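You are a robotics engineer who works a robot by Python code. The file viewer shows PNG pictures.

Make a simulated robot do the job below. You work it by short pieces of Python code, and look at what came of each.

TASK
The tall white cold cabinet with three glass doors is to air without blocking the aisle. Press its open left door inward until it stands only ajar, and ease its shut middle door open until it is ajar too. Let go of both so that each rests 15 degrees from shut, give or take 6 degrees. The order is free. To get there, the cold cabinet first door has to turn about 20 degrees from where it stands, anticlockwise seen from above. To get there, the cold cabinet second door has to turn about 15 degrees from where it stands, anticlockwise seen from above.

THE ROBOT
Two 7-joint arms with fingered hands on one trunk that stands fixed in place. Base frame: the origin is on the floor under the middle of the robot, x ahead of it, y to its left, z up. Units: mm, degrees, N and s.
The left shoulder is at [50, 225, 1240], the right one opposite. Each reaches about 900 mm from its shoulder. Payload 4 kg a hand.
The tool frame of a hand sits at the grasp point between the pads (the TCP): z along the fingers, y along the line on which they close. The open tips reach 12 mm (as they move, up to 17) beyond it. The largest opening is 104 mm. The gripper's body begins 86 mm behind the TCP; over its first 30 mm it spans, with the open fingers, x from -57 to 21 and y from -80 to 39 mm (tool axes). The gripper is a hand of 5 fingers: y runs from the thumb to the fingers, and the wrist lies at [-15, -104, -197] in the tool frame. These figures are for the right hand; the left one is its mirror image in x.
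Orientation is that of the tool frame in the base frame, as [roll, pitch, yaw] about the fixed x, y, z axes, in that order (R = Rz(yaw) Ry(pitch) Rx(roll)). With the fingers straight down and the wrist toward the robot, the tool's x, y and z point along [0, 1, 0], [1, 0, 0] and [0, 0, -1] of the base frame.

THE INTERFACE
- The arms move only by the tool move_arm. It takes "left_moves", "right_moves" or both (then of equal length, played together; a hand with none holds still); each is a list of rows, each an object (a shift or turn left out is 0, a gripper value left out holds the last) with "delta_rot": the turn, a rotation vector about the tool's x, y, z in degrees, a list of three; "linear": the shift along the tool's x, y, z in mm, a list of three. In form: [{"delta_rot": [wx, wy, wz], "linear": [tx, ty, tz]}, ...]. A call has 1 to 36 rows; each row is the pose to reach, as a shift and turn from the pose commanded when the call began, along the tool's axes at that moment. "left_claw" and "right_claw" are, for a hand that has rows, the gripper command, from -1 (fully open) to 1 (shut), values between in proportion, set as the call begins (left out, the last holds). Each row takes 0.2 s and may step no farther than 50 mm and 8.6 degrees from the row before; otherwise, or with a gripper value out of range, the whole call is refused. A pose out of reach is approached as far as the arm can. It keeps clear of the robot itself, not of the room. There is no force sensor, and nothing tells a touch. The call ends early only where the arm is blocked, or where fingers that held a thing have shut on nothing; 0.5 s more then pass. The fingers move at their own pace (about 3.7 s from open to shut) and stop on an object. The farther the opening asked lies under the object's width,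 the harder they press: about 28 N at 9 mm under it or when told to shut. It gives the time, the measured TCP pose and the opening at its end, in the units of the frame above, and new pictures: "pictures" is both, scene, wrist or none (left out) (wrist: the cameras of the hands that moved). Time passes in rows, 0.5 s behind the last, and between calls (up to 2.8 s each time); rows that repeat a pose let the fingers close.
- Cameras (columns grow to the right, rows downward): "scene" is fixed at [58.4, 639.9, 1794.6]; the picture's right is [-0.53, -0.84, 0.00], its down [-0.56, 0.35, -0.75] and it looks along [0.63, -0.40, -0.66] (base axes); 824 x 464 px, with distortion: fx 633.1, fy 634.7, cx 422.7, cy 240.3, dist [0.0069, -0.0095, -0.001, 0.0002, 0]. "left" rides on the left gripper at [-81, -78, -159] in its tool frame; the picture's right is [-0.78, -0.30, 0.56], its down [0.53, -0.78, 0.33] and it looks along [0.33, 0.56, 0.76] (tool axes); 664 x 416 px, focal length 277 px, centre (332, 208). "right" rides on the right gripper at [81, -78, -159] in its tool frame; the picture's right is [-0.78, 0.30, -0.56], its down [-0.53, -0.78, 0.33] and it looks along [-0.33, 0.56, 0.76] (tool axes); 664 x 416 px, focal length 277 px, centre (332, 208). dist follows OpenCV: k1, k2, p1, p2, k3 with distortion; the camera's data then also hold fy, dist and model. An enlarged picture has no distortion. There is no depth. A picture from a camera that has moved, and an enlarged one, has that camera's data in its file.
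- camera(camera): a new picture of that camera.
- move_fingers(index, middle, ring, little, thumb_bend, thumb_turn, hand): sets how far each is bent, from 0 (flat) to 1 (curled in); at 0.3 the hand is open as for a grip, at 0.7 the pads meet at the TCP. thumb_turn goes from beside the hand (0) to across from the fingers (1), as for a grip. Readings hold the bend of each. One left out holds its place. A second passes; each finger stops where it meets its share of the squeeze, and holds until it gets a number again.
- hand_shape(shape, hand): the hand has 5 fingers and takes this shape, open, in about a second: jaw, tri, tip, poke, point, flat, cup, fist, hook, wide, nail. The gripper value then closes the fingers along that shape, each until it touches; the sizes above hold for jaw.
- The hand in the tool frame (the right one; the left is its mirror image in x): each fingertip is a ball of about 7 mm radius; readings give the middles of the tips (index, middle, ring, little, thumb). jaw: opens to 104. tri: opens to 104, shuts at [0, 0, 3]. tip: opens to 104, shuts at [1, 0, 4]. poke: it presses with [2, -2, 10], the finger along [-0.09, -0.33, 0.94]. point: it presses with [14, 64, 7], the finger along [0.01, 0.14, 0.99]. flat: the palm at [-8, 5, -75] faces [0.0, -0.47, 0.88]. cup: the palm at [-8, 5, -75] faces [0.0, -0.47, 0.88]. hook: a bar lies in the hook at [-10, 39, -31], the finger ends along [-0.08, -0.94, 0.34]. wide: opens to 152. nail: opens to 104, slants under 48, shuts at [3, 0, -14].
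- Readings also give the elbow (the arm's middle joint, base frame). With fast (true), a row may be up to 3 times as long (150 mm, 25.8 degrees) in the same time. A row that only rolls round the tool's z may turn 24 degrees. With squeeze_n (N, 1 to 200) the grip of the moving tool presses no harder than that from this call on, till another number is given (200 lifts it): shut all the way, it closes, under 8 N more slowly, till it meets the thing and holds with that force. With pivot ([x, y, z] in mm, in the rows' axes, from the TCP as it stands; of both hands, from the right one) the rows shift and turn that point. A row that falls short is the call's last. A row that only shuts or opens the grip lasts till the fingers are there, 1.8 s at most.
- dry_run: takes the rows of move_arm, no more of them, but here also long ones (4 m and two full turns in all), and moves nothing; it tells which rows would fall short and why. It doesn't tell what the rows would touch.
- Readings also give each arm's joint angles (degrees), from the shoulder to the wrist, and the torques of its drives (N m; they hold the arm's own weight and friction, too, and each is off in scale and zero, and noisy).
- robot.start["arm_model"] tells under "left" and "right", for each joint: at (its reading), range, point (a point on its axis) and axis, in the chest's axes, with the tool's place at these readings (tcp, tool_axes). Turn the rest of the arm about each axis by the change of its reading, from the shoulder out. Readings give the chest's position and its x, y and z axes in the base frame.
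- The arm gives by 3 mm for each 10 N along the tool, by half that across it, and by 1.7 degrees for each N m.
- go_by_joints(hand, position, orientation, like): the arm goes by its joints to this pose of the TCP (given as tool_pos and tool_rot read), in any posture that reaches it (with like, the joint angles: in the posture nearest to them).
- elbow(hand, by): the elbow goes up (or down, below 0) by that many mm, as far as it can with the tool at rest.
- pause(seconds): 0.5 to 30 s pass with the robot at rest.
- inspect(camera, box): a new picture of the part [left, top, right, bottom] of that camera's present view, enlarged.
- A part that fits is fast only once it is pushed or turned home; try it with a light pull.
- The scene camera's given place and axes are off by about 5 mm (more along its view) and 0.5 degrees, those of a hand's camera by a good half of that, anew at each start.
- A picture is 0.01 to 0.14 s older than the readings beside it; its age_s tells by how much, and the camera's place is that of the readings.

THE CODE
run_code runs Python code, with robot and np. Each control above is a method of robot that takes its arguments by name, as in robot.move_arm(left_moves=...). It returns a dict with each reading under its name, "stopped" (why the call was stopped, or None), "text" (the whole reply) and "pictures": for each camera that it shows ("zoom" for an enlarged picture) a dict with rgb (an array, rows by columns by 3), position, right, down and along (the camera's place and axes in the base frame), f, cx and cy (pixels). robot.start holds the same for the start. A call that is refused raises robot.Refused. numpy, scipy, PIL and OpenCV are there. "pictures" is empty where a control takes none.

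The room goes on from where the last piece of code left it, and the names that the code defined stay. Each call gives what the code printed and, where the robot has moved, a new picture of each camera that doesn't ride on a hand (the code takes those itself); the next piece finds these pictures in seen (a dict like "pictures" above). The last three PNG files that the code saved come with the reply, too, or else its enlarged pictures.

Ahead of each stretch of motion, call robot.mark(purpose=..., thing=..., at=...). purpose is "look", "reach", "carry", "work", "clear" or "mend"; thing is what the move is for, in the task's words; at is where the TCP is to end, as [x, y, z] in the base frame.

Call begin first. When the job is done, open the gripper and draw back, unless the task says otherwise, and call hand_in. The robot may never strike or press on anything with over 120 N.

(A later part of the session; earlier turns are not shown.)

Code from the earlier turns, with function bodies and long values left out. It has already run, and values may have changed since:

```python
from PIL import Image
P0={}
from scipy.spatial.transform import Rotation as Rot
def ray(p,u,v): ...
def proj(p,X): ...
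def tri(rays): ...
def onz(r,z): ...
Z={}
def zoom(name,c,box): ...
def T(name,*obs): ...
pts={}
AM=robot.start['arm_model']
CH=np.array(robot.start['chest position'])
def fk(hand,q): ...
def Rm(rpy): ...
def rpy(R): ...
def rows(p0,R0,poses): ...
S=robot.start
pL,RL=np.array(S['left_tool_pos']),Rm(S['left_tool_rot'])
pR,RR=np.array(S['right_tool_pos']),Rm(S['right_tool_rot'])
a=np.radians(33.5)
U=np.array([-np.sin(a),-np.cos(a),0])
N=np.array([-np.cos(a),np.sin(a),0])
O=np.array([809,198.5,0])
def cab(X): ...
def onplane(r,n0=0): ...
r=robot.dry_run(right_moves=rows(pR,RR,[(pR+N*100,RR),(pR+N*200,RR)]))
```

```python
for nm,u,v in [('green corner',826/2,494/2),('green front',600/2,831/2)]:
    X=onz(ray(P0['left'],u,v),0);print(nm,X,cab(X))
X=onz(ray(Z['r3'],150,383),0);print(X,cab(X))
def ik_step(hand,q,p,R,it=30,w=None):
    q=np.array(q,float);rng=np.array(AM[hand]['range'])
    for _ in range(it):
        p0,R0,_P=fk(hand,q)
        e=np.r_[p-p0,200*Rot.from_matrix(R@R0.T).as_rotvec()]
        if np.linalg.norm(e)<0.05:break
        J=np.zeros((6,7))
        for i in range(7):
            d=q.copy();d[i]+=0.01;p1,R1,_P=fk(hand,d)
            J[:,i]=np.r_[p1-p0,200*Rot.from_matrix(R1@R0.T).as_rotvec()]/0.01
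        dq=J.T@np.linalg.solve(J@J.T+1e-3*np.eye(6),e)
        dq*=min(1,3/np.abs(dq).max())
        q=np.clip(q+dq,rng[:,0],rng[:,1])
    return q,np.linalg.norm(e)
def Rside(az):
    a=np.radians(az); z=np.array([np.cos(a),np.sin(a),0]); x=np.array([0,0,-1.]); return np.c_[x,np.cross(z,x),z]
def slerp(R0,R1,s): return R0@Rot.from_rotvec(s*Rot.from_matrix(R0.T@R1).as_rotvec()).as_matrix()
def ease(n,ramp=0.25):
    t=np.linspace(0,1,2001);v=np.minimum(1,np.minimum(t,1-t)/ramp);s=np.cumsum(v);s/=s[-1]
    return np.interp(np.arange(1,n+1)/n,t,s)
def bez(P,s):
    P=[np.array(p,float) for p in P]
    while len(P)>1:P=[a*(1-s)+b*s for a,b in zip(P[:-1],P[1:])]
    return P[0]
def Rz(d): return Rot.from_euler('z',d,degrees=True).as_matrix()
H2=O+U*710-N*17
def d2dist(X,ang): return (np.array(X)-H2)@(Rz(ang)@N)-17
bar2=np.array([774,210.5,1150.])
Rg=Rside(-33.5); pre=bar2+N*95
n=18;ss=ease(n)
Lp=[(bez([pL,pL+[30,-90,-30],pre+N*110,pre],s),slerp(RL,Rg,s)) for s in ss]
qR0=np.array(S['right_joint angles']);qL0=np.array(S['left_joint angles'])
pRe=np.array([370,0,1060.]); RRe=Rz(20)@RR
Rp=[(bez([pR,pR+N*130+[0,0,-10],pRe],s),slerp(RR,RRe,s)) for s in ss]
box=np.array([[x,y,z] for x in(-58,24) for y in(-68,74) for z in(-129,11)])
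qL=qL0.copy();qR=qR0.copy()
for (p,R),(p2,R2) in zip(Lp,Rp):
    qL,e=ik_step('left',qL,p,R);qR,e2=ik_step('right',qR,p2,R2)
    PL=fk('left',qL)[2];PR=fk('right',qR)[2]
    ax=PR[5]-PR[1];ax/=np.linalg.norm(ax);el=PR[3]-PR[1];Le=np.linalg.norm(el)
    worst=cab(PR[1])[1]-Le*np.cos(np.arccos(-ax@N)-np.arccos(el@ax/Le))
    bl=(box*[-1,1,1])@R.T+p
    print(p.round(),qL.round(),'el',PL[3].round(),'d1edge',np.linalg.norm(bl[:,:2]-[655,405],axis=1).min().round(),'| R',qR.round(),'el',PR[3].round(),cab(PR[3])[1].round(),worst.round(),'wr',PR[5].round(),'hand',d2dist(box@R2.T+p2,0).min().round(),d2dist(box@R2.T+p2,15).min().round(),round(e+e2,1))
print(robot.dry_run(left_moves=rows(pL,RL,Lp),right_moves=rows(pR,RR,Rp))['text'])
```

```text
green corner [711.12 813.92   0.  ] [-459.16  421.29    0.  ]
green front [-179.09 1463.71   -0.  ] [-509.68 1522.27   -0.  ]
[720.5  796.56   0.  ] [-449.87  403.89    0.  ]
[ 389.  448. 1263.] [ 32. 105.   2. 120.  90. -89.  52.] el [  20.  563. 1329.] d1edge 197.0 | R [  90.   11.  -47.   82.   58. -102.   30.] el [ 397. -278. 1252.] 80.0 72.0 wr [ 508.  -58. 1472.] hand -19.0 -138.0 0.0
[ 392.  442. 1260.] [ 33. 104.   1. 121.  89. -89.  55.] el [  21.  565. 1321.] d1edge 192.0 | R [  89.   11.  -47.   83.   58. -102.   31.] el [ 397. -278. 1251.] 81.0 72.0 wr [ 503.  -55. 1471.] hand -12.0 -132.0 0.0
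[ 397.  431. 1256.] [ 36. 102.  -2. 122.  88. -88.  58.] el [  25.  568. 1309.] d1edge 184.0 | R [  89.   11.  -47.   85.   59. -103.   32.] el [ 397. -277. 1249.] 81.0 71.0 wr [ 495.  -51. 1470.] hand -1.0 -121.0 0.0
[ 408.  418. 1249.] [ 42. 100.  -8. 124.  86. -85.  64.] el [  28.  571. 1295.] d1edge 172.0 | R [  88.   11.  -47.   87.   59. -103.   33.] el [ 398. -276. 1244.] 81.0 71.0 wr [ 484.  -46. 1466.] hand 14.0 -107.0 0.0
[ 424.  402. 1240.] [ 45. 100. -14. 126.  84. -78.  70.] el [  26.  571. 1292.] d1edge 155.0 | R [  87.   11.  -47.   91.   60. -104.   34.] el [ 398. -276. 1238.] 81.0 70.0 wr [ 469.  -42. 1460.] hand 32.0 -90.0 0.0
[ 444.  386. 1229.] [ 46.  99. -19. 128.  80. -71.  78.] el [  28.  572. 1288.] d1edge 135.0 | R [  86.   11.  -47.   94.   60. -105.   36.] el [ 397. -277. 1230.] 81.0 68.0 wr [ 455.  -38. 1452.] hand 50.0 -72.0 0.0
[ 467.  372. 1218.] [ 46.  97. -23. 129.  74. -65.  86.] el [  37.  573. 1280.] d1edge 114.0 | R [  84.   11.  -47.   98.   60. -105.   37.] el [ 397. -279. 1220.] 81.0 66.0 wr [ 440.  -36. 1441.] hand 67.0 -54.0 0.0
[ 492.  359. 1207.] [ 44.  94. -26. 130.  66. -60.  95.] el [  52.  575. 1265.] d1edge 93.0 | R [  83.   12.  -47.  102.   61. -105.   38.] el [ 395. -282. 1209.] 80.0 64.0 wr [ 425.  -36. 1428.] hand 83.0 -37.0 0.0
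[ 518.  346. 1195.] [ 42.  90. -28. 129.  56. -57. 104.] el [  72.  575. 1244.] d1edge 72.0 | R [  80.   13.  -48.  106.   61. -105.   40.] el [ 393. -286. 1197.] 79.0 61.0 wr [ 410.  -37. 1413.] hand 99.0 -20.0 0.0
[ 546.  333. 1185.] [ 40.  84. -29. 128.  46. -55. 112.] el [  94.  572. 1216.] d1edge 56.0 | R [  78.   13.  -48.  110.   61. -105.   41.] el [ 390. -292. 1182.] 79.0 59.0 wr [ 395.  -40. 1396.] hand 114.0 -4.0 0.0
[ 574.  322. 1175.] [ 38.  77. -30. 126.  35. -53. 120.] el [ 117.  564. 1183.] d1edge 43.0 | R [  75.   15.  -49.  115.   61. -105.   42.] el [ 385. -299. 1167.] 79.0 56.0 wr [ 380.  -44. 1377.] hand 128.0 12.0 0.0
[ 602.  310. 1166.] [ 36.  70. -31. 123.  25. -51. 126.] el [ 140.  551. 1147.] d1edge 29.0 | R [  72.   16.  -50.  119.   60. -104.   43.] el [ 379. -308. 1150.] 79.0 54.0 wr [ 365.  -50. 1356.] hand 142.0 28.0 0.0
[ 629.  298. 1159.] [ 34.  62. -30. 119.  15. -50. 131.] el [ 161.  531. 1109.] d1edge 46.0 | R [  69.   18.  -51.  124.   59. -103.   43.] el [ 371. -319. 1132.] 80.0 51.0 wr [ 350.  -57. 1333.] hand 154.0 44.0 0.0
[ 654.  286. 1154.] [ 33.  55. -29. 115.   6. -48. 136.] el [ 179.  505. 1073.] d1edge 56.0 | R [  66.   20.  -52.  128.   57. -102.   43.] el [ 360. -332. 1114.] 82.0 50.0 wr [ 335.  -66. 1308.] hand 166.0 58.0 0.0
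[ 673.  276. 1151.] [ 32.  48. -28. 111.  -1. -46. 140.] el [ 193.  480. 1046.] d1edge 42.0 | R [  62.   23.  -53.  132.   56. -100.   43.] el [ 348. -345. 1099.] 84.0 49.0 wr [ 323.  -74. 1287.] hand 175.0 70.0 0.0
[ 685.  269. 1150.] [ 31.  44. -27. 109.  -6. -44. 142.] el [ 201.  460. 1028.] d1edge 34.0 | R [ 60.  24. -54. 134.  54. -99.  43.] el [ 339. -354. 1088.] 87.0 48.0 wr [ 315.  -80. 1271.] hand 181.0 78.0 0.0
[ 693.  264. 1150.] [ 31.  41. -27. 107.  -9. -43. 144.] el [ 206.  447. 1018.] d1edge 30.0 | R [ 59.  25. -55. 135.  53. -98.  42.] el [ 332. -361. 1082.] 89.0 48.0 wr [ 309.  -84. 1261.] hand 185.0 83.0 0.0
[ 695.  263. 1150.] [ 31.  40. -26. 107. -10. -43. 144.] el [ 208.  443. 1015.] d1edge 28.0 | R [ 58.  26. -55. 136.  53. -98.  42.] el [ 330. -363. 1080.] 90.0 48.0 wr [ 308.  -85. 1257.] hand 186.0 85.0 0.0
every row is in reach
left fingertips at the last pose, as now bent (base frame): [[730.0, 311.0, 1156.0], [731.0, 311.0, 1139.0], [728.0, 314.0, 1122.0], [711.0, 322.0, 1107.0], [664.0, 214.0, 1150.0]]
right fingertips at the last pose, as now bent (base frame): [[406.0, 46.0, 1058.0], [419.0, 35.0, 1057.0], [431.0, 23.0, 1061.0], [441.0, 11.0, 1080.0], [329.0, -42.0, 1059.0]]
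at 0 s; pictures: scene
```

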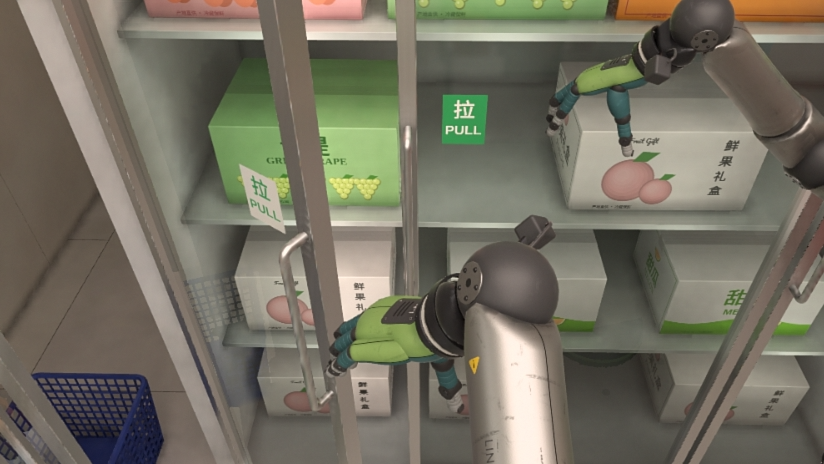

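```python
h3=O+U*742+N*38
def evalR(Rp,verbose=False):
    qR=qR0.copy();out=[]
    for p2,R2 in Rp:
        qR,e2=ik_step('right',qR,p2,R2);PR=fk('right',qR)[2]
        ax=PR[5]-PR[1];ax/=np.linalg.norm(ax);el=PR[3]-PR[1];Le=np.linalg.norm(el)
        worst=cab(PR[1])[1]-Le*np.cos(np.arccos(-ax@N)-np.arccos(el@ax/Le))
        B=np.r_[box,[[110,-78,-159]]]@R2.T+p2
        s=(p2.round(),qR.round(),'el',PR[3].round(),'n',cab(PR[3])[1].round(),'worst',worst.round(),'h3',np.linalg.norm((PR[3]-h3)[:2]).round(),'el15',d2dist(PR[3],15).round(),'wr',PR[5].round(),d2dist(PR[5],15).round(),'hand',d2dist(B,0).min().round(),d2dist(B,15).min().round())
        if verbose: print(*s)
    if not verbose: print(*s)
for qe in [[45,5,-50,100,58,-85,30],[40,0,-47,95,58,-85,30],[35,0,-45,95,58,-80,30],[50,-5,-45,105,58,-85,30],[30,3,-42,95,58,-80,30]]:
    Rp=[fk('right',qR0+(np.array(qe)-qR0)*s)[:2] for s in ss]
    print(qe,rpy(Rp[-1][1]));evalR(Rp)
Rp=[fk('right',qR0+(np.array([35,0,-45,95,58,-80,30])-qR0)*s)[:2] for s in ss];evalR(Rp,True)
```

```text
[45, 5, -50, 100, 58, -85, 30] [-170.53  -29.17  135.07]
[413. 146. 985.] [ 49.   8. -55. 100.  62. -80.  33.] el [ 321. -258. 1020.] n 155.0 worst 70.0 h3 149.0 el15 133.0 wr [ 446.   14. 1162.] 102.0 hand 178.0 37.0
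[40, 0, -47, 95, 58, -85, 30] [-165.89  -36.99  131.06]
[400. 174. 969.] [ 46.   5. -54.  95.  64. -78.  34.] el [ 309. -237. 1004.] n 177.0 worst 79.0 h3 173.0 el15 152.0 wr [ 453.   31. 1133.] 100.0 hand 193.0 48.0
[35, 0, -45, 95, 58, -80, 30] [-167.04  -43.41  128.18]
[396. 183. 957.] [ 41.   5. -53.  95.  64. -73.  34.] el [ 288. -240.  983.] n 192.0 worst 78.0 h3 178.0 el15 170.0 wr [ 449.   23. 1103.] 101.0 hand 193.0 49.0
[50, -5, -45, 105, 58, -85, 30] [171.76 -30.33 150.66]
[ 381.  208. 1110.] [ 56.   0. -51. 105.  63. -78.  34.] el [ 347. -210. 1053.] n 160.0 worst 76.0 h3 191.0 el15 125.0 wr [ 407.   42. 1259.] 147.0 hand 246.0 96.0
[30, 3, -42, 95, 58, -80, 30] [-160.6   -45.39  119.53]
[399. 154. 921.] [ 36.   9. -51.  95.  65. -72.  35.] el [ 267. -264.  968.] n 196.0 worst 72.0 h3 168.0 el15 182.0 wr [ 453.   -9. 1065.] 88.0 hand 168.0 33.0
[ 598.    2. 1272.] [  89.   11.  -47.   82.   58. -101.   30.] el [ 397. -278. 1251.] n 81.0 worst 72.0 h3 125.0 el15 55.0 wr [ 512.  -58. 1470.] 16.0 hand -21.0 -141.0
[ 597.    7. 1261.] [  88.   11.  -47.   82.   58. -101.   30.] el [ 397. -276. 1243.] n 81.0 worst 71.0 h3 126.0 el15 55.0 wr [ 514.  -55. 1459.] 14.0 hand -19.0 -140.0
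[ 595.   16. 1243.] [  86.   11.  -48.   82.   59. -100.   30.] el [ 398. -275. 1231.] n 82.0 worst 70.0 h3 128.0 el15 56.0 wr [ 518.  -51. 1442.] 12.0 hand -15.0 -139.0
[ 591.   27. 1218.] [ 83.  10. -48.  83.  59. -98.  30.] el [ 397. -272. 1213.] n 84.0 worst 69.0 h3 130.0 el15 57.0 wr [ 523.  -45. 1418.] 10.0 hand -9.0 -135.0
[ 584.   42. 1187.] [ 80.  10. -48.  84.  59. -96.  31.] el [ 395. -269. 1191.] n 87.0 worst 67.0 h3 133.0 el15 60.0 wr [ 526.  -38. 1388.] 9.0 hand 0.0 -129.0
[ 574.   56. 1157.] [ 76.   9. -49.  85.  60. -94.  31.] el [ 391. -266. 1169.] n 92.0 worst 67.0 h3 135.0 el15 64.0 wr [ 528.  -31. 1357.] 10.0 hand 12.0 -120.0
[ 562.   71. 1128.] [ 72.   9. -49.  86.  60. -92.  31.] el [ 386. -263. 1147.] n 98.0 worst 66.0 h3 138.0 el15 70.0 wr [ 527.  -24. 1327.] 12.0 hand 25.0 -110.0
[ 548.   85. 1100.] [ 69.   8. -50.  87.  61. -90.  31.] el [ 380. -260. 1125.] n 105.0 worst 66.0 h3 140.0 el15 77.0 wr [ 524.  -18. 1298.] 17.0 hand 40.0 -97.0
[ 533.   99. 1075.] [ 65.   8. -50.  88.  61. -88.  32.] el [ 372. -257. 1104.] n 113.0 worst 67.0 h3 142.0 el15 85.0 wr [ 520.  -12. 1269.] 23.0 hand 57.0 -82.0
[ 515.  113. 1051.] [ 61.   7. -50.  89.  62. -86.  32.] el [ 363. -254. 1084.] n 122.0 worst 67.0 h3 145.0 el15 95.0 wr [ 514.   -6. 1241.] 31.0 hand 75.0 -66.0
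[ 496.  126. 1030.] [ 58.   7. -51.  90.  62. -83.  32.] el [ 353. -252. 1064.] n 132.0 worst 68.0 h3 149.0 el15 106.0 wr [ 506.    0. 1214.] 40.0 hand 94.0 -48.0
[ 477.  139. 1010.] [ 54.   6. -51.  91.  63. -81.  33.] el [ 341. -249. 1045.] n 143.0 worst 70.0 h3 153.0 el15 117.0 wr [ 496.    5. 1188.] 51.0 hand 113.0 -29.0
[456. 152. 993.] [ 50.   6. -52.  92.  63. -79.  33.] el [ 328. -246. 1027.] n 155.0 worst 71.0 h3 158.0 el15 130.0 wr [ 486.   10. 1164.] 63.0 hand 134.0 -10.0
[435. 163. 978.] [ 47.   6. -52.  93.  63. -77.  33.] el [ 315. -244. 1011.] n 168.0 worst 74.0 h3 164.0 el15 144.0 wr [ 474.   15. 1141.] 75.0 hand 155.0 11.0
[418. 172. 968.] [ 44.   5. -52.  94.  64. -75.  34.] el [ 304. -242.  998.] n 178.0 worst 75.0 h3 170.0 el15 155.0 wr [ 464.   19. 1124.] 86.0 hand 171.0 27.0
[406. 179. 961.] [ 42.   5. -53.  95.  64. -74.  34.] el [ 295. -241.  990.] n 186.0 worst 77.0 h3 174.0 el15 163.0 wr [ 456.   21. 1112.] 94.0 hand 183.0 39.0
[399. 182. 958.] [ 41.   5. -53.  95.  64. -73.  34.] el [ 290. -240.  985.] n 191.0 worst 78.0 h3 177.0 el15 168.0 wr [ 451.   22. 1105.] 99.0 hand 191.0 46.0
[396. 183. 957.] [ 41.   5. -53.  95.  64. -73.  34.] el [ 288. -240.  983.] n 192.0 worst 78.0 h3 178.0 el15 170.0 wr [ 449.   23. 1103.] 101.0 hand 193.0 49.0
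at 0 s; pictures: none, as the robot has not moved
```

```python
n=20;ss=ease(n)
pRe=np.array([345,75,865.]); RRe=Rm([-160,-45,120])
Rp=[(bez([pR,pR+N*110+[0,0,-70],pRe+[70,5,110],pRe],s),slerp(RR,RRe,s)) for s in ss]
evalR(Rp,True)
bar2=np.array([774.5,210.5,1185.]); pre=bar2+N*85
Lp=[(bez([pL,pL+[60,-120,-30],pre+N*70+[-50,-40,0],pre],s),slerp(RL,Rg,s)) for s in ss]
qL=qL0.copy()
dense=np.array([[x,y,z] for x in np.linspace(-24,58,5) for y in np.linspace(-68,74,8) for z in np.linspace(-129,11,8)])
for p,R in Lp:
    qL,e=ik_step('left',qL,p,R);PL=fk('left',qL)[2];bl=dense@R.T+p
    print(p.round(),qL.round(),PL[3].round(),PL[5].round(),np.linalg.norm(bl[:,:2]-[657,398],axis=1).min().round())
print(robot.dry_run(left_moves=rows(pL,RL,Lp),right_moves=rows(pR,RR,Rp))['text'])
```

```text
[ 596.    1. 1273.] [  90.   11.  -47.   82.   58. -102.   30.] el [ 397. -279. 1251.] n 80.0 worst 71.0 h3 124.0 el15 55.0 wr [ 509.  -59. 1471.] 19.0 hand -19.0 -139.0
[ 590.    4. 1269.] [  89.   11.  -47.   83.   59. -102.   31.] el [ 397. -279. 1247.] n 80.0 worst 71.0 h3 124.0 el15 55.0 wr [ 506.  -57. 1467.] 22.0 hand -15.0 -134.0
[ 581.   10. 1261.] [  87.   11.  -46.   85.   59. -102.   33.] el [ 397. -278. 1238.] n 80.0 worst 69.0 h3 124.0 el15 55.0 wr [ 502.  -56. 1459.] 26.0 hand -7.0 -127.0
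[ 568.   18. 1247.] [  85.   11.  -46.   87.   60. -103.   35.] el [ 397. -279. 1225.] n 80.0 worst 67.0 h3 124.0 el15 55.0 wr [ 496.  -54. 1447.] 33.0 hand 3.0 -117.0
[ 552.   27. 1228.] [  82.   11.  -45.   91.   61. -102.   38.] el [ 395. -280. 1206.] n 81.0 worst 64.0 h3 122.0 el15 56.0 wr [ 488.  -52. 1427.] 40.0 hand 16.0 -104.0
[ 534.   36. 1203.] [  78.   12.  -45.   95.   62. -102.   41.] el [ 392. -282. 1183.] n 83.0 worst 61.0 h3 119.0 el15 59.0 wr [ 480.  -51. 1402.] 48.0 hand 30.0 -90.0
[ 516.   44. 1176.] [  74.   12.  -45.   98.   63. -101.   43.] el [ 386. -285. 1158.] n 86.0 worst 58.0 h3 115.0 el15 63.0 wr [ 472.  -51. 1374.] 56.0 hand 44.0 -76.0
[ 498.   51. 1147.] [ 69.  13. -45. 102.  63. -99.  45.] el [ 377. -289. 1131.] n 91.0 worst 55.0 h3 110.0 el15 70.0 wr [ 464.  -51. 1343.] 63.0 hand 58.0 -62.0
[ 480.   57. 1116.] [ 64.  14. -46. 105.  62. -97.  46.] el [ 366. -294. 1104.] n 97.0 worst 53.0 h3 105.0 el15 79.0 wr [ 457.  -53. 1310.] 70.0 hand 71.0 -48.0
[ 463.   62. 1085.] [ 59.  15. -47. 107.  62. -94.  47.] el [ 352. -300. 1077.] n 106.0 worst 52.0 h3 100.0 el15 91.0 wr [ 449.  -55. 1275.] 76.0 hand 84.0 -35.0
[ 446.   66. 1053.] [ 54.  16. -47. 109.  62. -91.  46.] el [ 334. -307. 1051.] n 117.0 worst 51.0 h3 99.0 el15 106.0 wr [ 442.  -57. 1239.] 82.0 hand 97.0 -22.0
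[ 429.   70. 1020.] [ 49.  17. -48. 111.  61. -87.  45.] el [ 315. -313. 1027.] n 130.0 worst 51.0 h3 101.0 el15 122.0 wr [ 435.  -60. 1202.] 88.0 hand 109.0 -9.0
[413.  72. 989.] [ 44.  18. -49. 111.  61. -84.  44.] el [ 294. -320. 1006.] n 143.0 worst 51.0 h3 108.0 el15 140.0 wr [ 429.  -64. 1165.] 93.0 hand 121.0 4.0
[397.  74. 958.] [ 39.  19. -49. 111.  61. -80.  41.] el [ 272. -327.  988.] n 158.0 worst 51.0 h3 120.0 el15 158.0 wr [ 422.  -68. 1129.] 98.0 hand 132.0 17.0
[382.  75. 929.] [ 35.  20. -50. 110.  62. -76.  38.] el [ 251. -333.  974.] n 172.0 worst 52.0 h3 134.0 el15 176.0 wr [ 416.  -72. 1093.] 102.0 hand 144.0 30.0
[368.  76. 904.] [ 31.  21. -50. 109.  63. -73.  35.] el [ 233. -337.  963.] n 185.0 worst 54.0 h3 148.0 el15 192.0 wr [ 411.  -77. 1062.] 106.0 hand 154.0 41.0
[358.  76. 886.] [ 29.  22. -51. 108.  64. -71.  33.] el [ 220. -340.  956.] n 194.0 worst 55.0 h3 159.0 el15 203.0 wr [ 407.  -80. 1039.] 109.0 hand 161.0 49.0
[351.  75. 874.] [ 27.  22. -51. 107.  66. -69.  31.] el [ 211. -342.  951.] n 200.0 worst 56.0 h3 167.0 el15 211.0 wr [ 404.  -83. 1023.] 110.0 hand 167.0 55.0
[346.  75. 867.] [ 26.  22. -51. 106.  66. -68.  30.] el [ 206. -343.  949.] n 204.0 worst 57.0 h3 171.0 el15 215.0 wr [ 402.  -84. 1014.] 111.0 hand 170.0 59.0
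[345.  75. 865.] [ 26.  22. -51. 106.  67. -68.  29.] el [ 205. -343.  948.] n 205.0 worst 57.0 h3 172.0 el15 217.0 wr [ 402.  -85. 1011.] 112.0 hand 171.0 60.0
[ 389.  448. 1263.] [ 31. 105.   2. 120.  90. -89.  52.] [  20.  562. 1331.] [ 288.  418. 1460.] 200.0
[ 393.  441. 1261.] [ 31. 105.   3. 121.  90. -88.  54.] [  22.  563. 1328.] [ 288.  414. 1456.] 194.0
[ 400.  430. 1258.] [ 30. 104.   3. 122.  89. -87.  58.] [  25.  565. 1323.] [ 288.  409. 1450.] 185.0
[ 410.  414. 1253.] [ 29. 103.   4. 123.  88. -84.  63.] [  31.  566. 1318.] [ 289.  401. 1441.] 172.0
[ 425.  395. 1247.] [ 26. 101.   5. 125.  86. -80.  70.] [  37.  568. 1312.] [ 292.  392. 1428.] 155.0
[ 443.  374. 1240.] [ 22. 101.   7. 127.  83. -75.  78.] [  44.  568. 1311.] [ 298.  382. 1411.] 138.0
[ 462.  356. 1233.] [ 16. 101.   9. 129.  78. -68.  86.] [  50.  567. 1315.] [ 306.  372. 1392.] 121.0
[ 483.  338. 1226.] [  8. 103.  12. 130.  73. -61.  96.] [  58.  565. 1325.] [ 315.  363. 1372.] 106.0
[ 505.  323. 1219.] [ -0. 105.  15. 130.  65. -54. 108.] [  70.  561. 1338.] [ 327.  353. 1351.] 93.0
[ 528.  308. 1213.] [-10. 108.  19. 130.  55. -49. 121.] [  88.  557. 1348.] [ 340.  344. 1329.] 82.0
[ 551.  296. 1207.] [-20. 110.  24. 129.  44. -46. 136.] [ 110.  552. 1352.] [ 355.  334. 1307.] 71.0
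[ 575.  285. 1201.] [-30. 112.  30. 127.  32. -45. 150.] [ 135.  547. 1352.] [ 371.  325. 1284.] 59.0
[ 599.  276. 1196.] [-40. 114.  36. 125.  21. -45. 164.] [ 161.  540. 1347.] [ 389.  316. 1262.] 52.0
[ 623.  268. 1192.] [-53. 115.  47. 122.  12. -48. 172.] [ 186.  537. 1324.] [ 408.  307. 1239.] 45.0
[ 647.  263. 1189.] [-66. 115.  61. 118.   5. -50. 172.] [ 204.  535. 1298.] [ 428.  298. 1239.] 37.0
[ 668.  260. 1187.] [-66. 118.  64. 116.  -1. -53. 172.] [ 217.  527. 1305.] [ 442.  288. 1260.] 30.0
[ 684.  258. 1186.] [-66. 120.  67. 114.  -6. -57. 172.] [ 226.  520. 1310.] [ 451.  280. 1275.] 26.0
[ 695.  257. 1185.] [-66. 121.  68. 113.  -8. -59. 172.] [ 233.  516. 1313.] [ 456.  274. 1284.] 20.0
[ 701.  257. 1185.] [-66. 122.  69. 112. -10. -61. 172.] [ 236.  513. 1315.] [ 459.  270. 1290.] 19.0
[ 704.  257. 1185.] [-66. 122.  69. 112. -10. -61. 172.] [ 237.  512. 1316.] [ 460.  269. 1292.] 19.0
left hand would fall short: row 15, 16, 17, 18, 19, 20 (row 15: joint 1, 7 at its end (1 is at the shoulder); short by 10.0 mm and 2.0 degrees; another posture of the arm reaches the last pose)
left fingertips at the last pose, as now bent (base frame): [[738.0, 305.0, 1191.0], [740.0, 306.0, 1174.0], [737.0, 309.0, 1157.0], [720.0, 316.0, 1142.0], [673.0, 208.0, 1185.0]]
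right fingertips at the last pose, as now bent (base frame): [[381.0, 120.0, 854.0], [387.0, 111.0, 841.0], [396.0, 99.0, 832.0], [412.0, 80.0, 834.0], [303.0, 36.0, 879.0]]
at 0 s; pictures: scene
```

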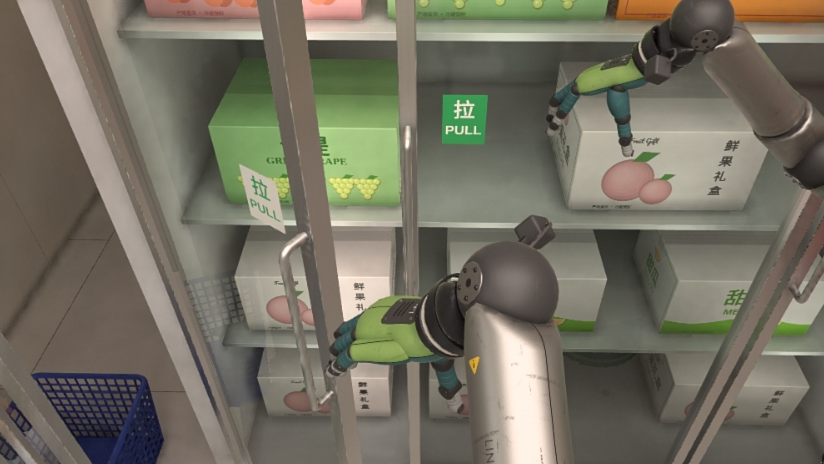

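```python
pRe=np.array([362,115,895.]); RRe=Rm([-163,-44,124])
Rp=[(bez([pR,pR+[-60,70,-85],pRe+[90,10,100],pRe],s),slerp(RR,RRe,s)) for s in ss]
evalR(Rp,True)
outl=np.array([[x,y,z] for x in (-24,17,58) for y,z in [(67,10),(74,-15),(70,-50),(50,-82),(39,-100),(15,-129),(-20,-170),(-55,-220),(-68,10),(-68,-50),(-80,-110)]]+[[-100,-100,-159],[-100,-60,-140]])
def evalL(Lp,q,obs,step=1):
    for i,(p,R) in enumerate(Lp):
        q,e=ik_step('left',q,p,R);PL=fk('left',q)[2];bl=outl@R.T+p
        if i%step==0 or i==len(Lp)-1: print(p.round(),q.round(),PL[3].round(),PL[5].round(),[int(np.linalg.norm(bl[:,:2]-np.array(o)[:2],axis=1).min()) for o in obs],round(e,1))
    return q
bar2=np.array([774.5,210.5,1150.]); pre=bar2+N*85
Lp=[(bez([pL,pL+[40,-90,-70],pre+N*70+[-50,-50,0],pre],s),slerp(RL,Rg,s)) for s in ss]
q=evalL(Lp,qL0,[[657,398]])
print(robot.dry_run(left_moves=rows(pL,RL,Lp),right_moves=rows(pR,RR,Rp))['text'])
g=bar2-N*10
q=evalL([(pre+(g-pre)*s,Rg) for s in ease(6)],q,[[657,398]],3)
Hh=H2+[0,0,0]
q=evalL([(Hh+Rz(15*s)@(g-Hh),Rz(15*s)@Rg) for s in ease(12)],q,[[657,398]],2)
```

```text
[ 596.    1. 1273.] [  90.   11.  -47.   82.   58. -102.   30.] el [ 397. -278. 1251.] n 80.0 worst 71.0 h3 124.0 el15 55.0 wr [ 509.  -58. 1471.] 18.0 hand -20.0 -139.0
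[ 593.    5. 1268.] [  89.   11.  -47.   83.   58. -102.   31.] el [ 397. -278. 1246.] n 81.0 worst 71.0 h3 125.0 el15 55.0 wr [ 509.  -57. 1466.] 20.0 hand -16.0 -136.0
[ 586.   12. 1258.] [  87.   11.  -47.   84.   59. -102.   32.] el [ 398. -276. 1238.] n 81.0 worst 70.0 h3 126.0 el15 55.0 wr [ 507.  -54. 1457.] 22.0 hand -10.0 -131.0
[ 577.   22. 1244.] [  85.   11.  -46.   85.   60. -101.   34.] el [ 397. -275. 1226.] n 82.0 worst 68.0 h3 128.0 el15 56.0 wr [ 505.  -50. 1443.] 25.0 hand -2.0 -124.0
[ 565.   33. 1224.] [  82.   10.  -46.   88.   60. -101.   36.] el [ 396. -274. 1208.] n 84.0 worst 66.0 h3 129.0 el15 57.0 wr [ 501.  -46. 1423.] 30.0 hand 9.0 -114.0
[ 551.   46. 1200.] [ 79.  10. -46.  90.  61. -99.  38.] el [ 394. -273. 1186.] n 86.0 worst 64.0 h3 129.0 el15 60.0 wr [ 497.  -41. 1399.] 35.0 hand 22.0 -103.0
[ 537.   57. 1174.] [ 75.  10. -46.  93.  61. -98.  40.] el [ 389. -272. 1163.] n 90.0 worst 62.0 h3 129.0 el15 64.0 wr [ 493.  -37. 1372.] 41.0 hand 35.0 -91.0
[ 522.   68. 1147.] [ 71.  10. -47.  95.  61. -96.  41.] el [ 383. -273. 1140.] n 95.0 worst 60.0 h3 127.0 el15 70.0 wr [ 487.  -34. 1343.] 47.0 hand 49.0 -78.0
[ 507.   78. 1119.] [ 67.  10. -47.  98.  61. -94.  42.] el [ 375. -274. 1115.] n 102.0 worst 59.0 h3 126.0 el15 78.0 wr [ 482.  -31. 1312.] 53.0 hand 63.0 -65.0
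[ 491.   87. 1090.] [ 62.  11. -48. 100.  61. -92.  43.] el [ 364. -276. 1091.] n 110.0 worst 58.0 h3 124.0 el15 87.0 wr [ 476.  -29. 1281.] 59.0 hand 77.0 -52.0
[ 475.   95. 1062.] [ 58.  11. -49. 101.  61. -89.  43.] el [ 351. -278. 1067.] n 119.0 worst 57.0 h3 122.0 el15 99.0 wr [ 470.  -28. 1248.] 66.0 hand 91.0 -38.0
[ 458.  102. 1033.] [ 53.  12. -49. 102.  61. -86.  42.] el [ 336. -281. 1045.] n 130.0 worst 57.0 h3 122.0 el15 112.0 wr [ 463.  -28. 1215.] 72.0 hand 105.0 -24.0
[ 441.  108. 1005.] [ 49.  12. -50. 103.  61. -83.  41.] el [ 320. -285. 1024.] n 141.0 worst 57.0 h3 124.0 el15 126.0 wr [ 456.  -28. 1182.] 79.0 hand 119.0 -9.0
[424. 112. 978.] [ 45.  13. -51. 104.  61. -80.  40.] el [ 302. -289. 1005.] n 154.0 worst 58.0 h3 128.0 el15 141.0 wr [ 448.  -30. 1149.] 86.0 hand 134.0 5.0
[406. 115. 952.] [ 41.  14. -51. 104.  62. -77.  38.] el [ 284. -293.  988.] n 166.0 worst 59.0 h3 135.0 el15 157.0 wr [ 440.  -32. 1117.] 92.0 hand 148.0 20.0
[391. 116. 930.] [ 37.  15. -52. 104.  62. -74.  36.] el [ 267. -298.  975.] n 178.0 worst 60.0 h3 143.0 el15 172.0 wr [ 432.  -36. 1089.] 99.0 hand 160.0 34.0
[378. 116. 914.] [ 34.  15. -52. 103.  63. -73.  34.] el [ 254. -302.  966.] n 186.0 worst 61.0 h3 150.0 el15 183.0 wr [ 426.  -39. 1068.] 103.0 hand 169.0 44.0
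[369. 116. 903.] [ 33.  16. -52. 103.  64. -71.  33.] el [ 245. -305.  960.] n 192.0 worst 62.0 h3 155.0 el15 191.0 wr [ 422.  -41. 1054.] 107.0 hand 176.0 52.0
[364. 115. 897.] [ 32.  16. -52. 103.  65. -70.  32.] el [ 240. -306.  957.] n 196.0 worst 63.0 h3 158.0 el15 195.0 wr [ 419.  -43. 1045.] 109.0 hand 180.0 56.0
[362. 115. 895.] [ 31.  16. -52. 103.  65. -70.  31.] el [ 238. -307.  956.] n 197.0 worst 63.0 h3 159.0 el15 197.0 wr [ 418.  -44. 1042.] 109.0 hand 181.0 58.0
[ 389.  449. 1262.] [ 32. 105.   2. 120.  90. -89.  52.] [  20.  563. 1329.] [ 287.  418. 1459.] [200] 0.0
[ 392.  443. 1258.] [ 33. 104.   0. 121.  89. -89.  54.] [  22.  565. 1321.] [ 286.  417. 1453.] [197] 0.0
[ 397.  434. 1251.] [ 36. 102.  -3. 122.  88. -88.  57.] [  25.  568. 1309.] [ 285.  414. 1444.] [191] 0.0
[ 405.  421. 1242.] [ 41. 100.  -8. 125.  86. -85.  62.] [  27.  570. 1298.] [ 284.  409. 1430.] [181] 0.0
[ 418.  404. 1231.] [ 44. 100. -14. 127.  84. -80.  69.] [  27.  571. 1293.] [ 286.  402. 1411.] [168] 0.0
[ 435.  385. 1219.] [ 45.  99. -17. 129.  80. -74.  76.] [  31.  572. 1288.] [ 290.  393. 1389.] [151] 0.0
[ 454.  367. 1208.] [ 44.  96. -20. 131.  74. -70.  84.] [  42.  574. 1277.] [ 297.  384. 1367.] [134] 0.0
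[ 474.  349. 1198.] [ 42.  93. -22. 132.  67. -67.  92.] [  59.  575. 1259.] [ 307.  373. 1344.] [118] 0.0
[ 497.  332. 1189.] [ 41.  88. -23. 132.  59. -65. 100.] [  79.  574. 1235.] [ 319.  363. 1321.] [103] 0.0
[ 520.  316. 1180.] [ 39.  82. -25. 132.  50. -64. 106.] [ 102.  570. 1207.] [ 333.  351. 1297.] [89] 0.0
[ 545.  301. 1173.] [ 38.  76. -26. 131.  41. -63. 112.] [ 124.  562. 1176.] [ 349.  340. 1273.] [77] 0.0
[ 570.  288. 1167.] [ 37.  69. -27. 128.  32. -62. 117.] [ 143.  549. 1145.] [ 366.  328. 1250.] [65] 0.0
[ 595.  277. 1161.] [ 35.  63. -28. 125.  24. -60. 121.] [ 161.  533. 1114.] [ 385.  317. 1227.] [53] 0.0
[ 621.  268. 1157.] [ 34.  57. -28. 122.  16. -57. 125.] [ 176.  513. 1085.] [ 405.  307. 1204.] [49] 0.0
[ 646.  262. 1154.] [ 33.  51. -28. 118.   8. -54. 129.] [ 189.  490. 1058.] [ 427.  297. 1183.] [43] 0.0
[ 667.  258. 1151.] [ 32.  45. -27. 113.   2. -50. 133.] [ 199.  468. 1036.] [ 446.  290. 1165.] [47] 0.0
[ 684.  257. 1150.] [ 31.  41. -26. 110.  -3. -47. 135.] [ 206.  449. 1020.] [ 462.  285. 1151.] [51] 0.0
[ 695.  257. 1150.] [ 31.  38. -25. 107.  -7. -44. 138.] [ 211.  435. 1010.] [ 473.  281. 1142.] [52] 0.0
[ 701.  257. 1150.] [ 31.  36. -24. 105.  -9. -43. 139.] [ 214.  426. 1004.] [ 479.  280. 1137.] [53] 0.0
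[ 704.  257. 1150.] [ 31.  36. -24. 105. -10. -42. 139.] [ 215.  423. 1002.] [ 481.  279. 1135.] [53] 0.0
every row is in reach
left fingertips at the last pose, as now bent (base frame): [[738.0, 305.0, 1156.0], [740.0, 306.0, 1139.0], [737.0, 309.0, 1122.0], [720.0, 316.0, 1107.0], [673.0, 208.0, 1150.0]]
right fingertips at the last pose, as now bent (base frame): [[397.0, 161.0, 886.0], [404.0, 152.0, 873.0], [413.0, 140.0, 864.0], [430.0, 123.0, 867.0], [321.0, 75.0, 907.0]]
[ 710.  254. 1150.] [ 32.  35. -24. 104. -10. -42. 139.] [ 220.  418. 1002.] [ 487.  275. 1135.] [57] 0.0
[ 761.  220. 1150.] [ 39.  27. -28.  92. -14. -40. 138.] [ 265.  375. 1007.] [ 539.  241. 1135.] [94] 0.0
[ 783.  205. 1150.] [ 42.  24. -29.  87. -15. -39. 138.] [ 282.  356. 1012.] [ 561.  227. 1135.] [112] 0.0
[ 780.  207. 1150.] [ 42.  24. -28.  88. -16. -39. 138.] [ 280.  358. 1011.] [ 558.  227. 1135.] [110] 0.0
[ 756.  220. 1150.] [ 38.  26. -27.  94. -17. -43. 139.] [ 263.  368. 1001.] [ 533.  232. 1135.] [99] 0.0
[ 719.  238. 1150.] [ 33.  28. -25. 102. -19. -49. 140.] [237. 381. 988.] [ 496.  237. 1135.] [79] 0.0
[ 681.  253. 1150.] [ 28.  30. -22. 110. -21. -54. 140.] [211. 391. 977.] [ 459.  239. 1135.] [60] 0.0
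[ 643.  267. 1150.] [ 23.  31. -20. 118. -24. -60. 141.] [185. 400. 968.] [ 421.  240. 1135.] [56] 0.0
[ 617.  274. 1150.] [ 19.  32. -19. 123. -26. -63. 141.] [168. 404. 963.] [ 396.  239. 1135.] [57] 0.0
[ 614.  275. 1150.] [ 19.  32. -19. 123. -26. -63. 141.] [165. 405. 962.] [ 393.  239. 1135.] [58] 0.0
at 0 s; pictures: scene
```

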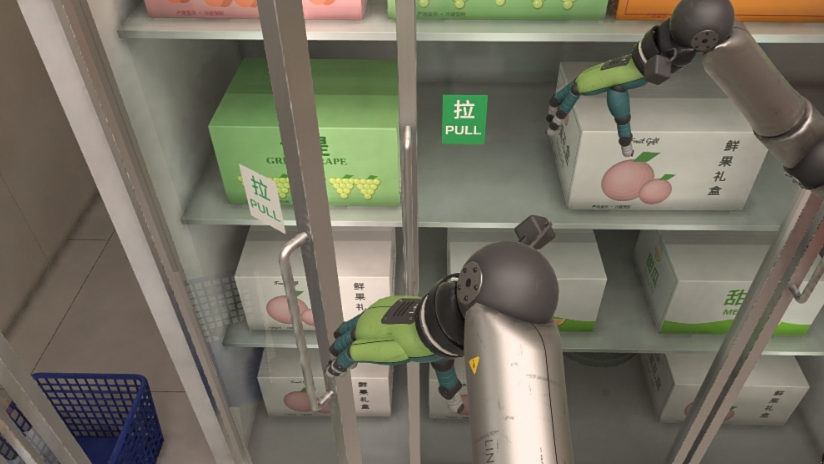

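```python
def show(r,keys=('left',)):
    print('stopped',r['stopped'],'t',r['time_s'])
    for h in keys:
        for k in ['tool_pos','tool_rot','width','bend','fingertips','joint angles','joint torques','elbow']: print(h,k,r[h+'_'+k])
def save(p,name,s=2):
    Z[name]=p; im=Image.fromarray(p['rgb']); im.resize((int(im.width*s),int(im.height*s)),Image.LANCZOS).save(name+'.png')
robot.mark(purpose='reach',thing='handle of the cold cabinet middle door',at=[float(x) for x in pre])
r=robot.move_arm(left_moves=rows(pL,RL,Lp),right_moves=rows(pR,RR,Rp),left_claw=-0.3,pictures='both')
show(r,('left','right'))
cur=(pre.copy(),Rg.copy())
save(r['pictures']['left'],'L1');save(r['pictures']['right'],'R1');Z['S1']=r['pictures']['scene']
```

```text
stopped None t 4.4
left tool_pos [703.3, 258.1, 1148.6]
left tool_rot [157.6, 89.7, 124.0]
left width 68.4
left bend [0.44, 0.44, 0.44, 0.44, 0.44, 0.99]
left fingertips [[-5.4, 41.7, 4.6], [11.4, 41.3, 4.3], [26.9, 41.5, -0.5], [42.0, 42.7, -13.0], [0.4, -41.9, 2.9]]
left joint angles [30.7, 35.1, -22.8, 104.6, -9.3, -42.1, 137.8]
left joint torques [14.6, 5.46, 5.44, 4.62, -0.73, 0.9, 0.06]
left elbow [213.8, 420.1, 1001.5]
right tool_pos [362.5, 115.3, 896.2]
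right tool_rot [-163.2, -44.3, 124.2]
right width 103.7
right bend [0.3, 0.3, 0.3, 0.3, 0.3, 0.97]
right fingertips [[6.2, 58.1, 2.7], [-10.4, 59.6, 4.5], [-28.1, 59.0, -1.0], [-43.0, 56.6, -19.5], [0.3, -59.3, 2.3]]
right joint angles [35.5, 19.0, -57.7, 102.8, 68.5, -65.3, 33.3]
right joint torques [13.4, -1.38, 6.03, 4.89, 0.6, 0.78, -0.24]
right elbow [252.5, -322.3, 972.1]
at 4 s; pictures: scene, L1.png, R1.png
```

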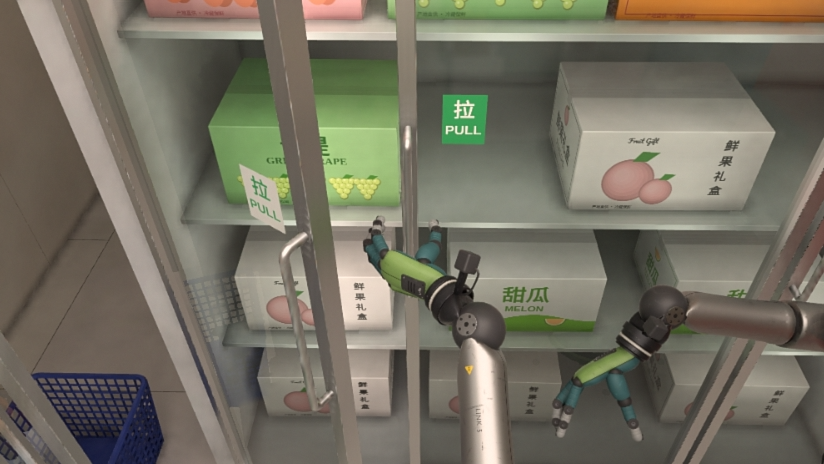

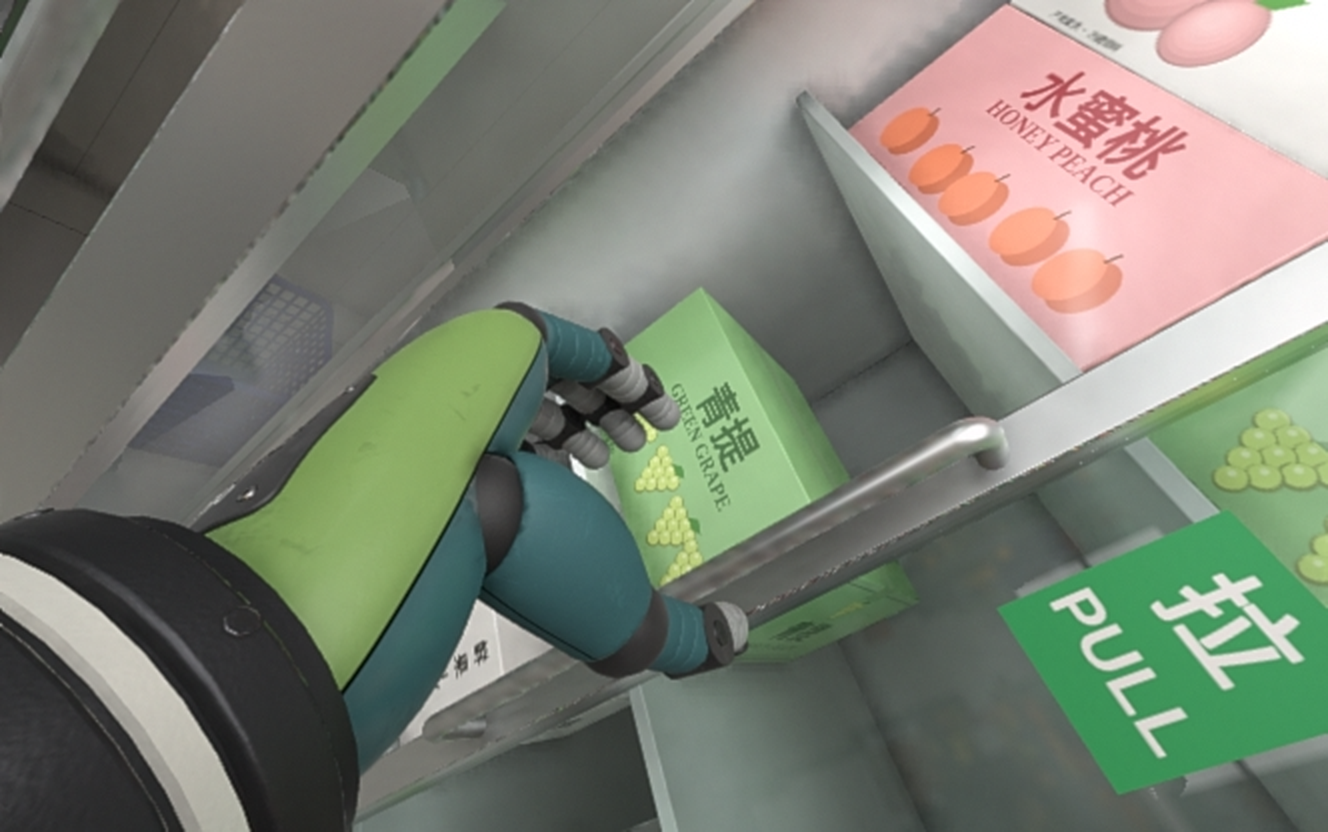

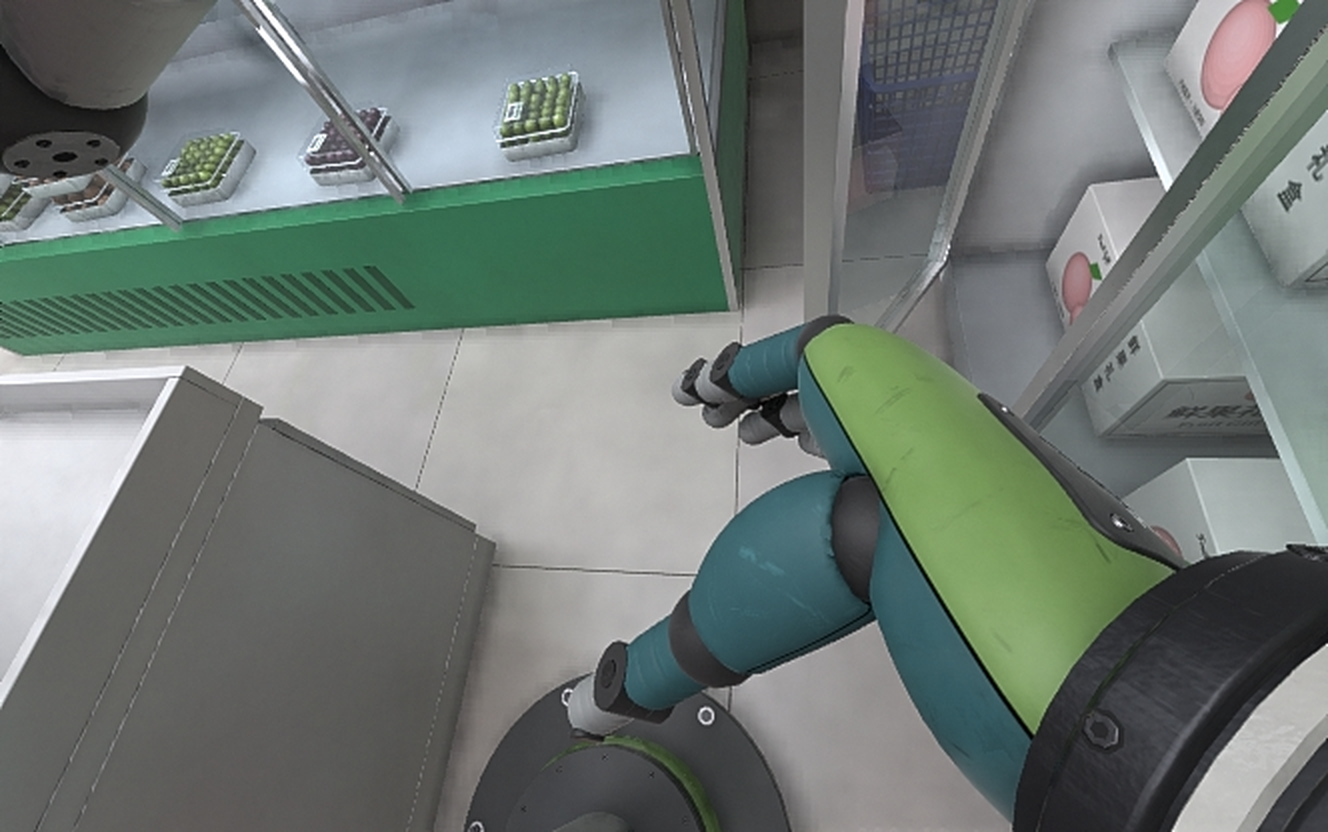

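```python
fc=onz(ray(Z['R1'],495/2,545/2),0);print('freezer floor corner',fc)
o,d=ray(Z['R1'],185/2,368/2);t=(fc-o)[:2]@d[:2]/(d[:2]@d[:2]);print('freezer top',o+d*t)
zoom('L1a','left',[420,180,664,333])
zoom('L1b','left',[170,300,330,400])
zoom('S1a','scene',[330,90,560,260])
```

```text
freezer floor corner [-27.93 597.8    0.  ]
freezer top [ -9.08 610.59 702.1 ]
L1a (416, 664, 3) {'position': array([ 527.1,  280.5, 1231.4]), 'right': array([ 0.3 , -0.56,  0.77]), 'down': array([-0.15, -0.83, -0.54]), 'along': array([ 0.94,  0.05, -0.34]), 'f': 752.5, 'cx': -238.7, 'cy': 76.1, 'age_s': 0.112}
L1b (416, 664, 3) {'position': array([ 527.1,  280.5, 1231.4]), 'right': array([ 0.3 , -0.56,  0.77]), 'down': array([-0.15, -0.83, -0.54]), 'along': array([ 0.94,  0.05, -0.34]), 'f': 1148.5, 'cx': 672.3, 'cy': -381.3, 'age_s': 0.112}
S1a (460, 824, 3) {'position': array([  58.4,  639.9, 1794.6]), 'right': array([-0.53, -0.84,  0.  ]), 'down': array([-0.56,  0.35, -0.75]), 'along': array([ 0.63, -0.4 , -0.66]), 'f': 1718.7, 'cx': 351.5, 'cy': 406.5, 'age_s': 0.115}
at 4 s; pictures: L1a.png, L1b.png, S1a.png
```

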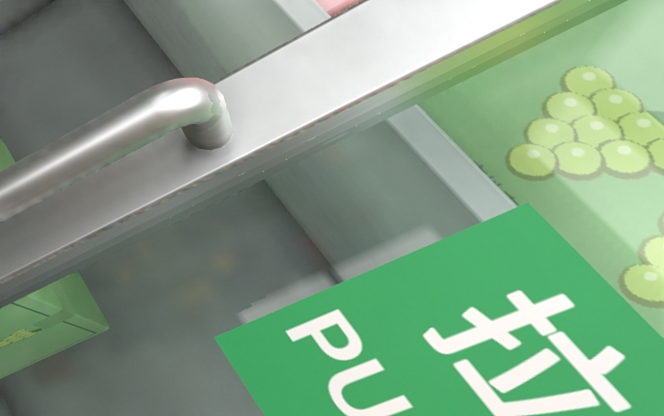

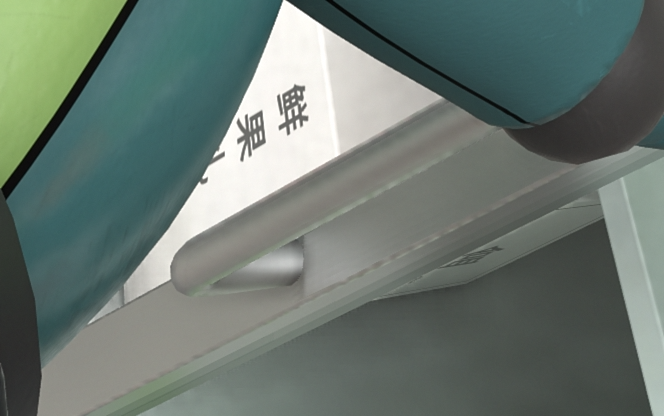

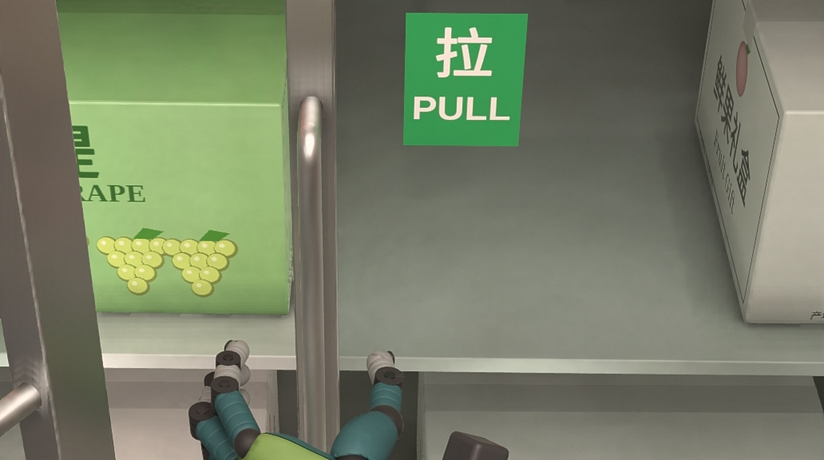

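```python
from scipy.optimize import least_squares
Z.update({'scene':P0['scene'],'left':P0['left'],'right':P0['right']})
def camof(k): return {'s':0,'l':1,'r':2}[k[0].lower()]
def corr(p,c):
    M=np.array([p['right'],p['down'],p['along']]).T
    M2=M@Rot.from_rotvec(np.radians(c[3:])).as_matrix()
    q=dict(p);q['position']=p['position']+M@c[:3];q['right'],q['down'],q['along']=M2.T;return q
obs={'h1top':[('s1',322,101),('l1',48,60)],'h1topbase':[('s1',365,69),('l1',105,9)],
'h1bot':[('s1',385,399),('l1',228,349),('r3',122,160)],'h1botbase':[('s1',415,371),('l1',267,332)],
'h2topbase':[('s2',319,141),('r1',360,82),('L1a',208,128)],'h2botbase':[('l1',573,105),('r1',146,394),('L1b',294,259)],
'st1':[('s2',420,42),('r1',473,87),('L1a',527,203)],'st2':[('s2',549.5,43),('r1',507,219)],
'st3':[('s2',417,183),('r1',357,224),('L1a',215,337)],'st4':[('s2',539.5,184),('r1',375,336),('L1',559.5,397)],
'd1bo':[('l2',164,357),('r2',138,282)],'d1bi':[('l2',190,348),('r2',162,295)],'d2b':[('l2',347,226),('r2',345,349)],
'floor':[('left',554.5,321.5),('right',55,300.5)],'d1hb':[('r2',372,96),('R1',473,131)],
'boxTL':[('scene',208.5,125.5),('L1',350.5,144)]}
Rn=Rm(r['left_tool_rot']);pn=np.array(r['left_tool_pos']);ft=np.array(r['left_fingertips'])
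known=[(pn+Rn@ft[0],[('S1a',237,352),('L1',331.5,206.5)]),(pn+Rn@ft[4],[('S1a',380,363)])]
names=list(obs)
X0=np.array([tri([ray(Z[k],u,v) for k,u,v in obs[nm]])[0] for nm in names])
def pixerr(k,C,X,u,v):
    p=corr(Z[k],C[camof(k)]);f0=[633,277,277][camof(k)]
    return (proj(p,X)[0]-[u,v])/p['f']*f0/0.6
def res(x):
    C=x[:18].reshape(3,6);X=x[18:].reshape(-1,3);out=[]
    for nm,Xi in zip(names,X):
        for k,u,v in obs[nm]: out+=list(pixerr(k,C,Xi,u,v))
    for Xi,ob in known:
        for k,u,v in ob: out+=list(pixerr(k,C,Xi,u,v)/2.5)
    out.append(X[names.index('floor')][2]/1)
    out+=list(C[0]/[5,5,8,.5,.5,.5])+list(C[1]/[2.5,2.5,3,.25,.25,.25])+list(C[2]/[2.5,2.5,3,.25,.25,.25])
    return np.array(out)
sol=least_squares(res,np.r_[np.zeros(18),X0.ravel()],loss='soft_l1')
C=sol.x[:18].reshape(3,6);XX=dict(zip(names,sol.x[18:].reshape(-1,3)));print(C,np.sqrt(np.mean(sol.fun**2)))
for k,v in XX.items():print(k,v,cab(v))
def cray(k,u,v): return ray(corr(Z[k],C[camof(k)]),u,v)
def vline(ob):
    A=[];b=[]
    for k,u,v in ob:
        o,d=cray(k,u,v);nn=np.array([-d[1],d[0]]);nn/=np.linalg.norm(nn);A.append(nn);b.append(nn@o[:2])
    A=np.array(A);b=np.array(b);x=np.linalg.lstsq(A,b,rcond=None)[0];return np.r_[x,0],A@x-b
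b2,e=vline([('L1a',20,186),('L1a',120,130),('L1b',300,196),('r1',240,128),('r1',160,277),('s2',318,250),('s2',320,400),('l1',561,60)]);print(b2,cab(b2),e)
```

```text
[[  0.86  -1.38 -12.24  -0.67   0.08   0.22]
 [ -2.73   2.68  -0.37  -0.32  -0.08  -0.04]
 [ -1.22   0.1   -0.75   0.08  -0.03   0.05]] 0.41199036031023434
h1top [ 648.45  476.73 1246.18] [-143.4   287.45 1246.18]
h1topbase [ 657.01  440.86 1249.76] [-118.22  260.51 1249.76]
h1bot [641.65 477.79 900.88] [-140.53  293.7   900.88]
h1botbase [655.59 442.13 895.96] [-118.49  262.4   895.96]
h2topbase [ 806.63  192.08 1249.09] [   6.67   -1.57 1249.09]
h2botbase [804.34 191.2  896.94] [  8.66  -0.14 896.94]
st1 [ 786.14  138.36 1304.41] [  62.77  -14.13 1304.41]
st2 [ 746.94   79.8  1304.52] [ 133.24  -13.77 1304.52]
st3 [ 785.72  138.18 1213.74] [  63.15  -13.88 1213.74]
st4 [ 745.6    80.16 1214.19] [ 133.67  -12.45 1214.19]
d1bo [644.44 437.64  79.85] [-108.59  269.22   79.85]
d1bi [656.9  404.62  81.07] [-87.94 240.6   81.07]
d2b [811.47 203.47  79.4 ] [-5.51  0.68 79.4 ]
floor [376.62 279.32   0.04] [171.25 405.16   0.04]
d1hb [1096.45  574.89   83.37] [-472.53  -31.96   83.37]
boxTL [1218.34  415.6  1114.53] [-406.97 -221.52 1114.53]
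[771.25 215.27   0.  ] [ 6.85 40.74  0.  ] [ 0.65  0.25 -1.25 -0.51  0.5   0.33 -0.48  0.5 ]
at 4 s; pictures: none, as the robot has not moved
```

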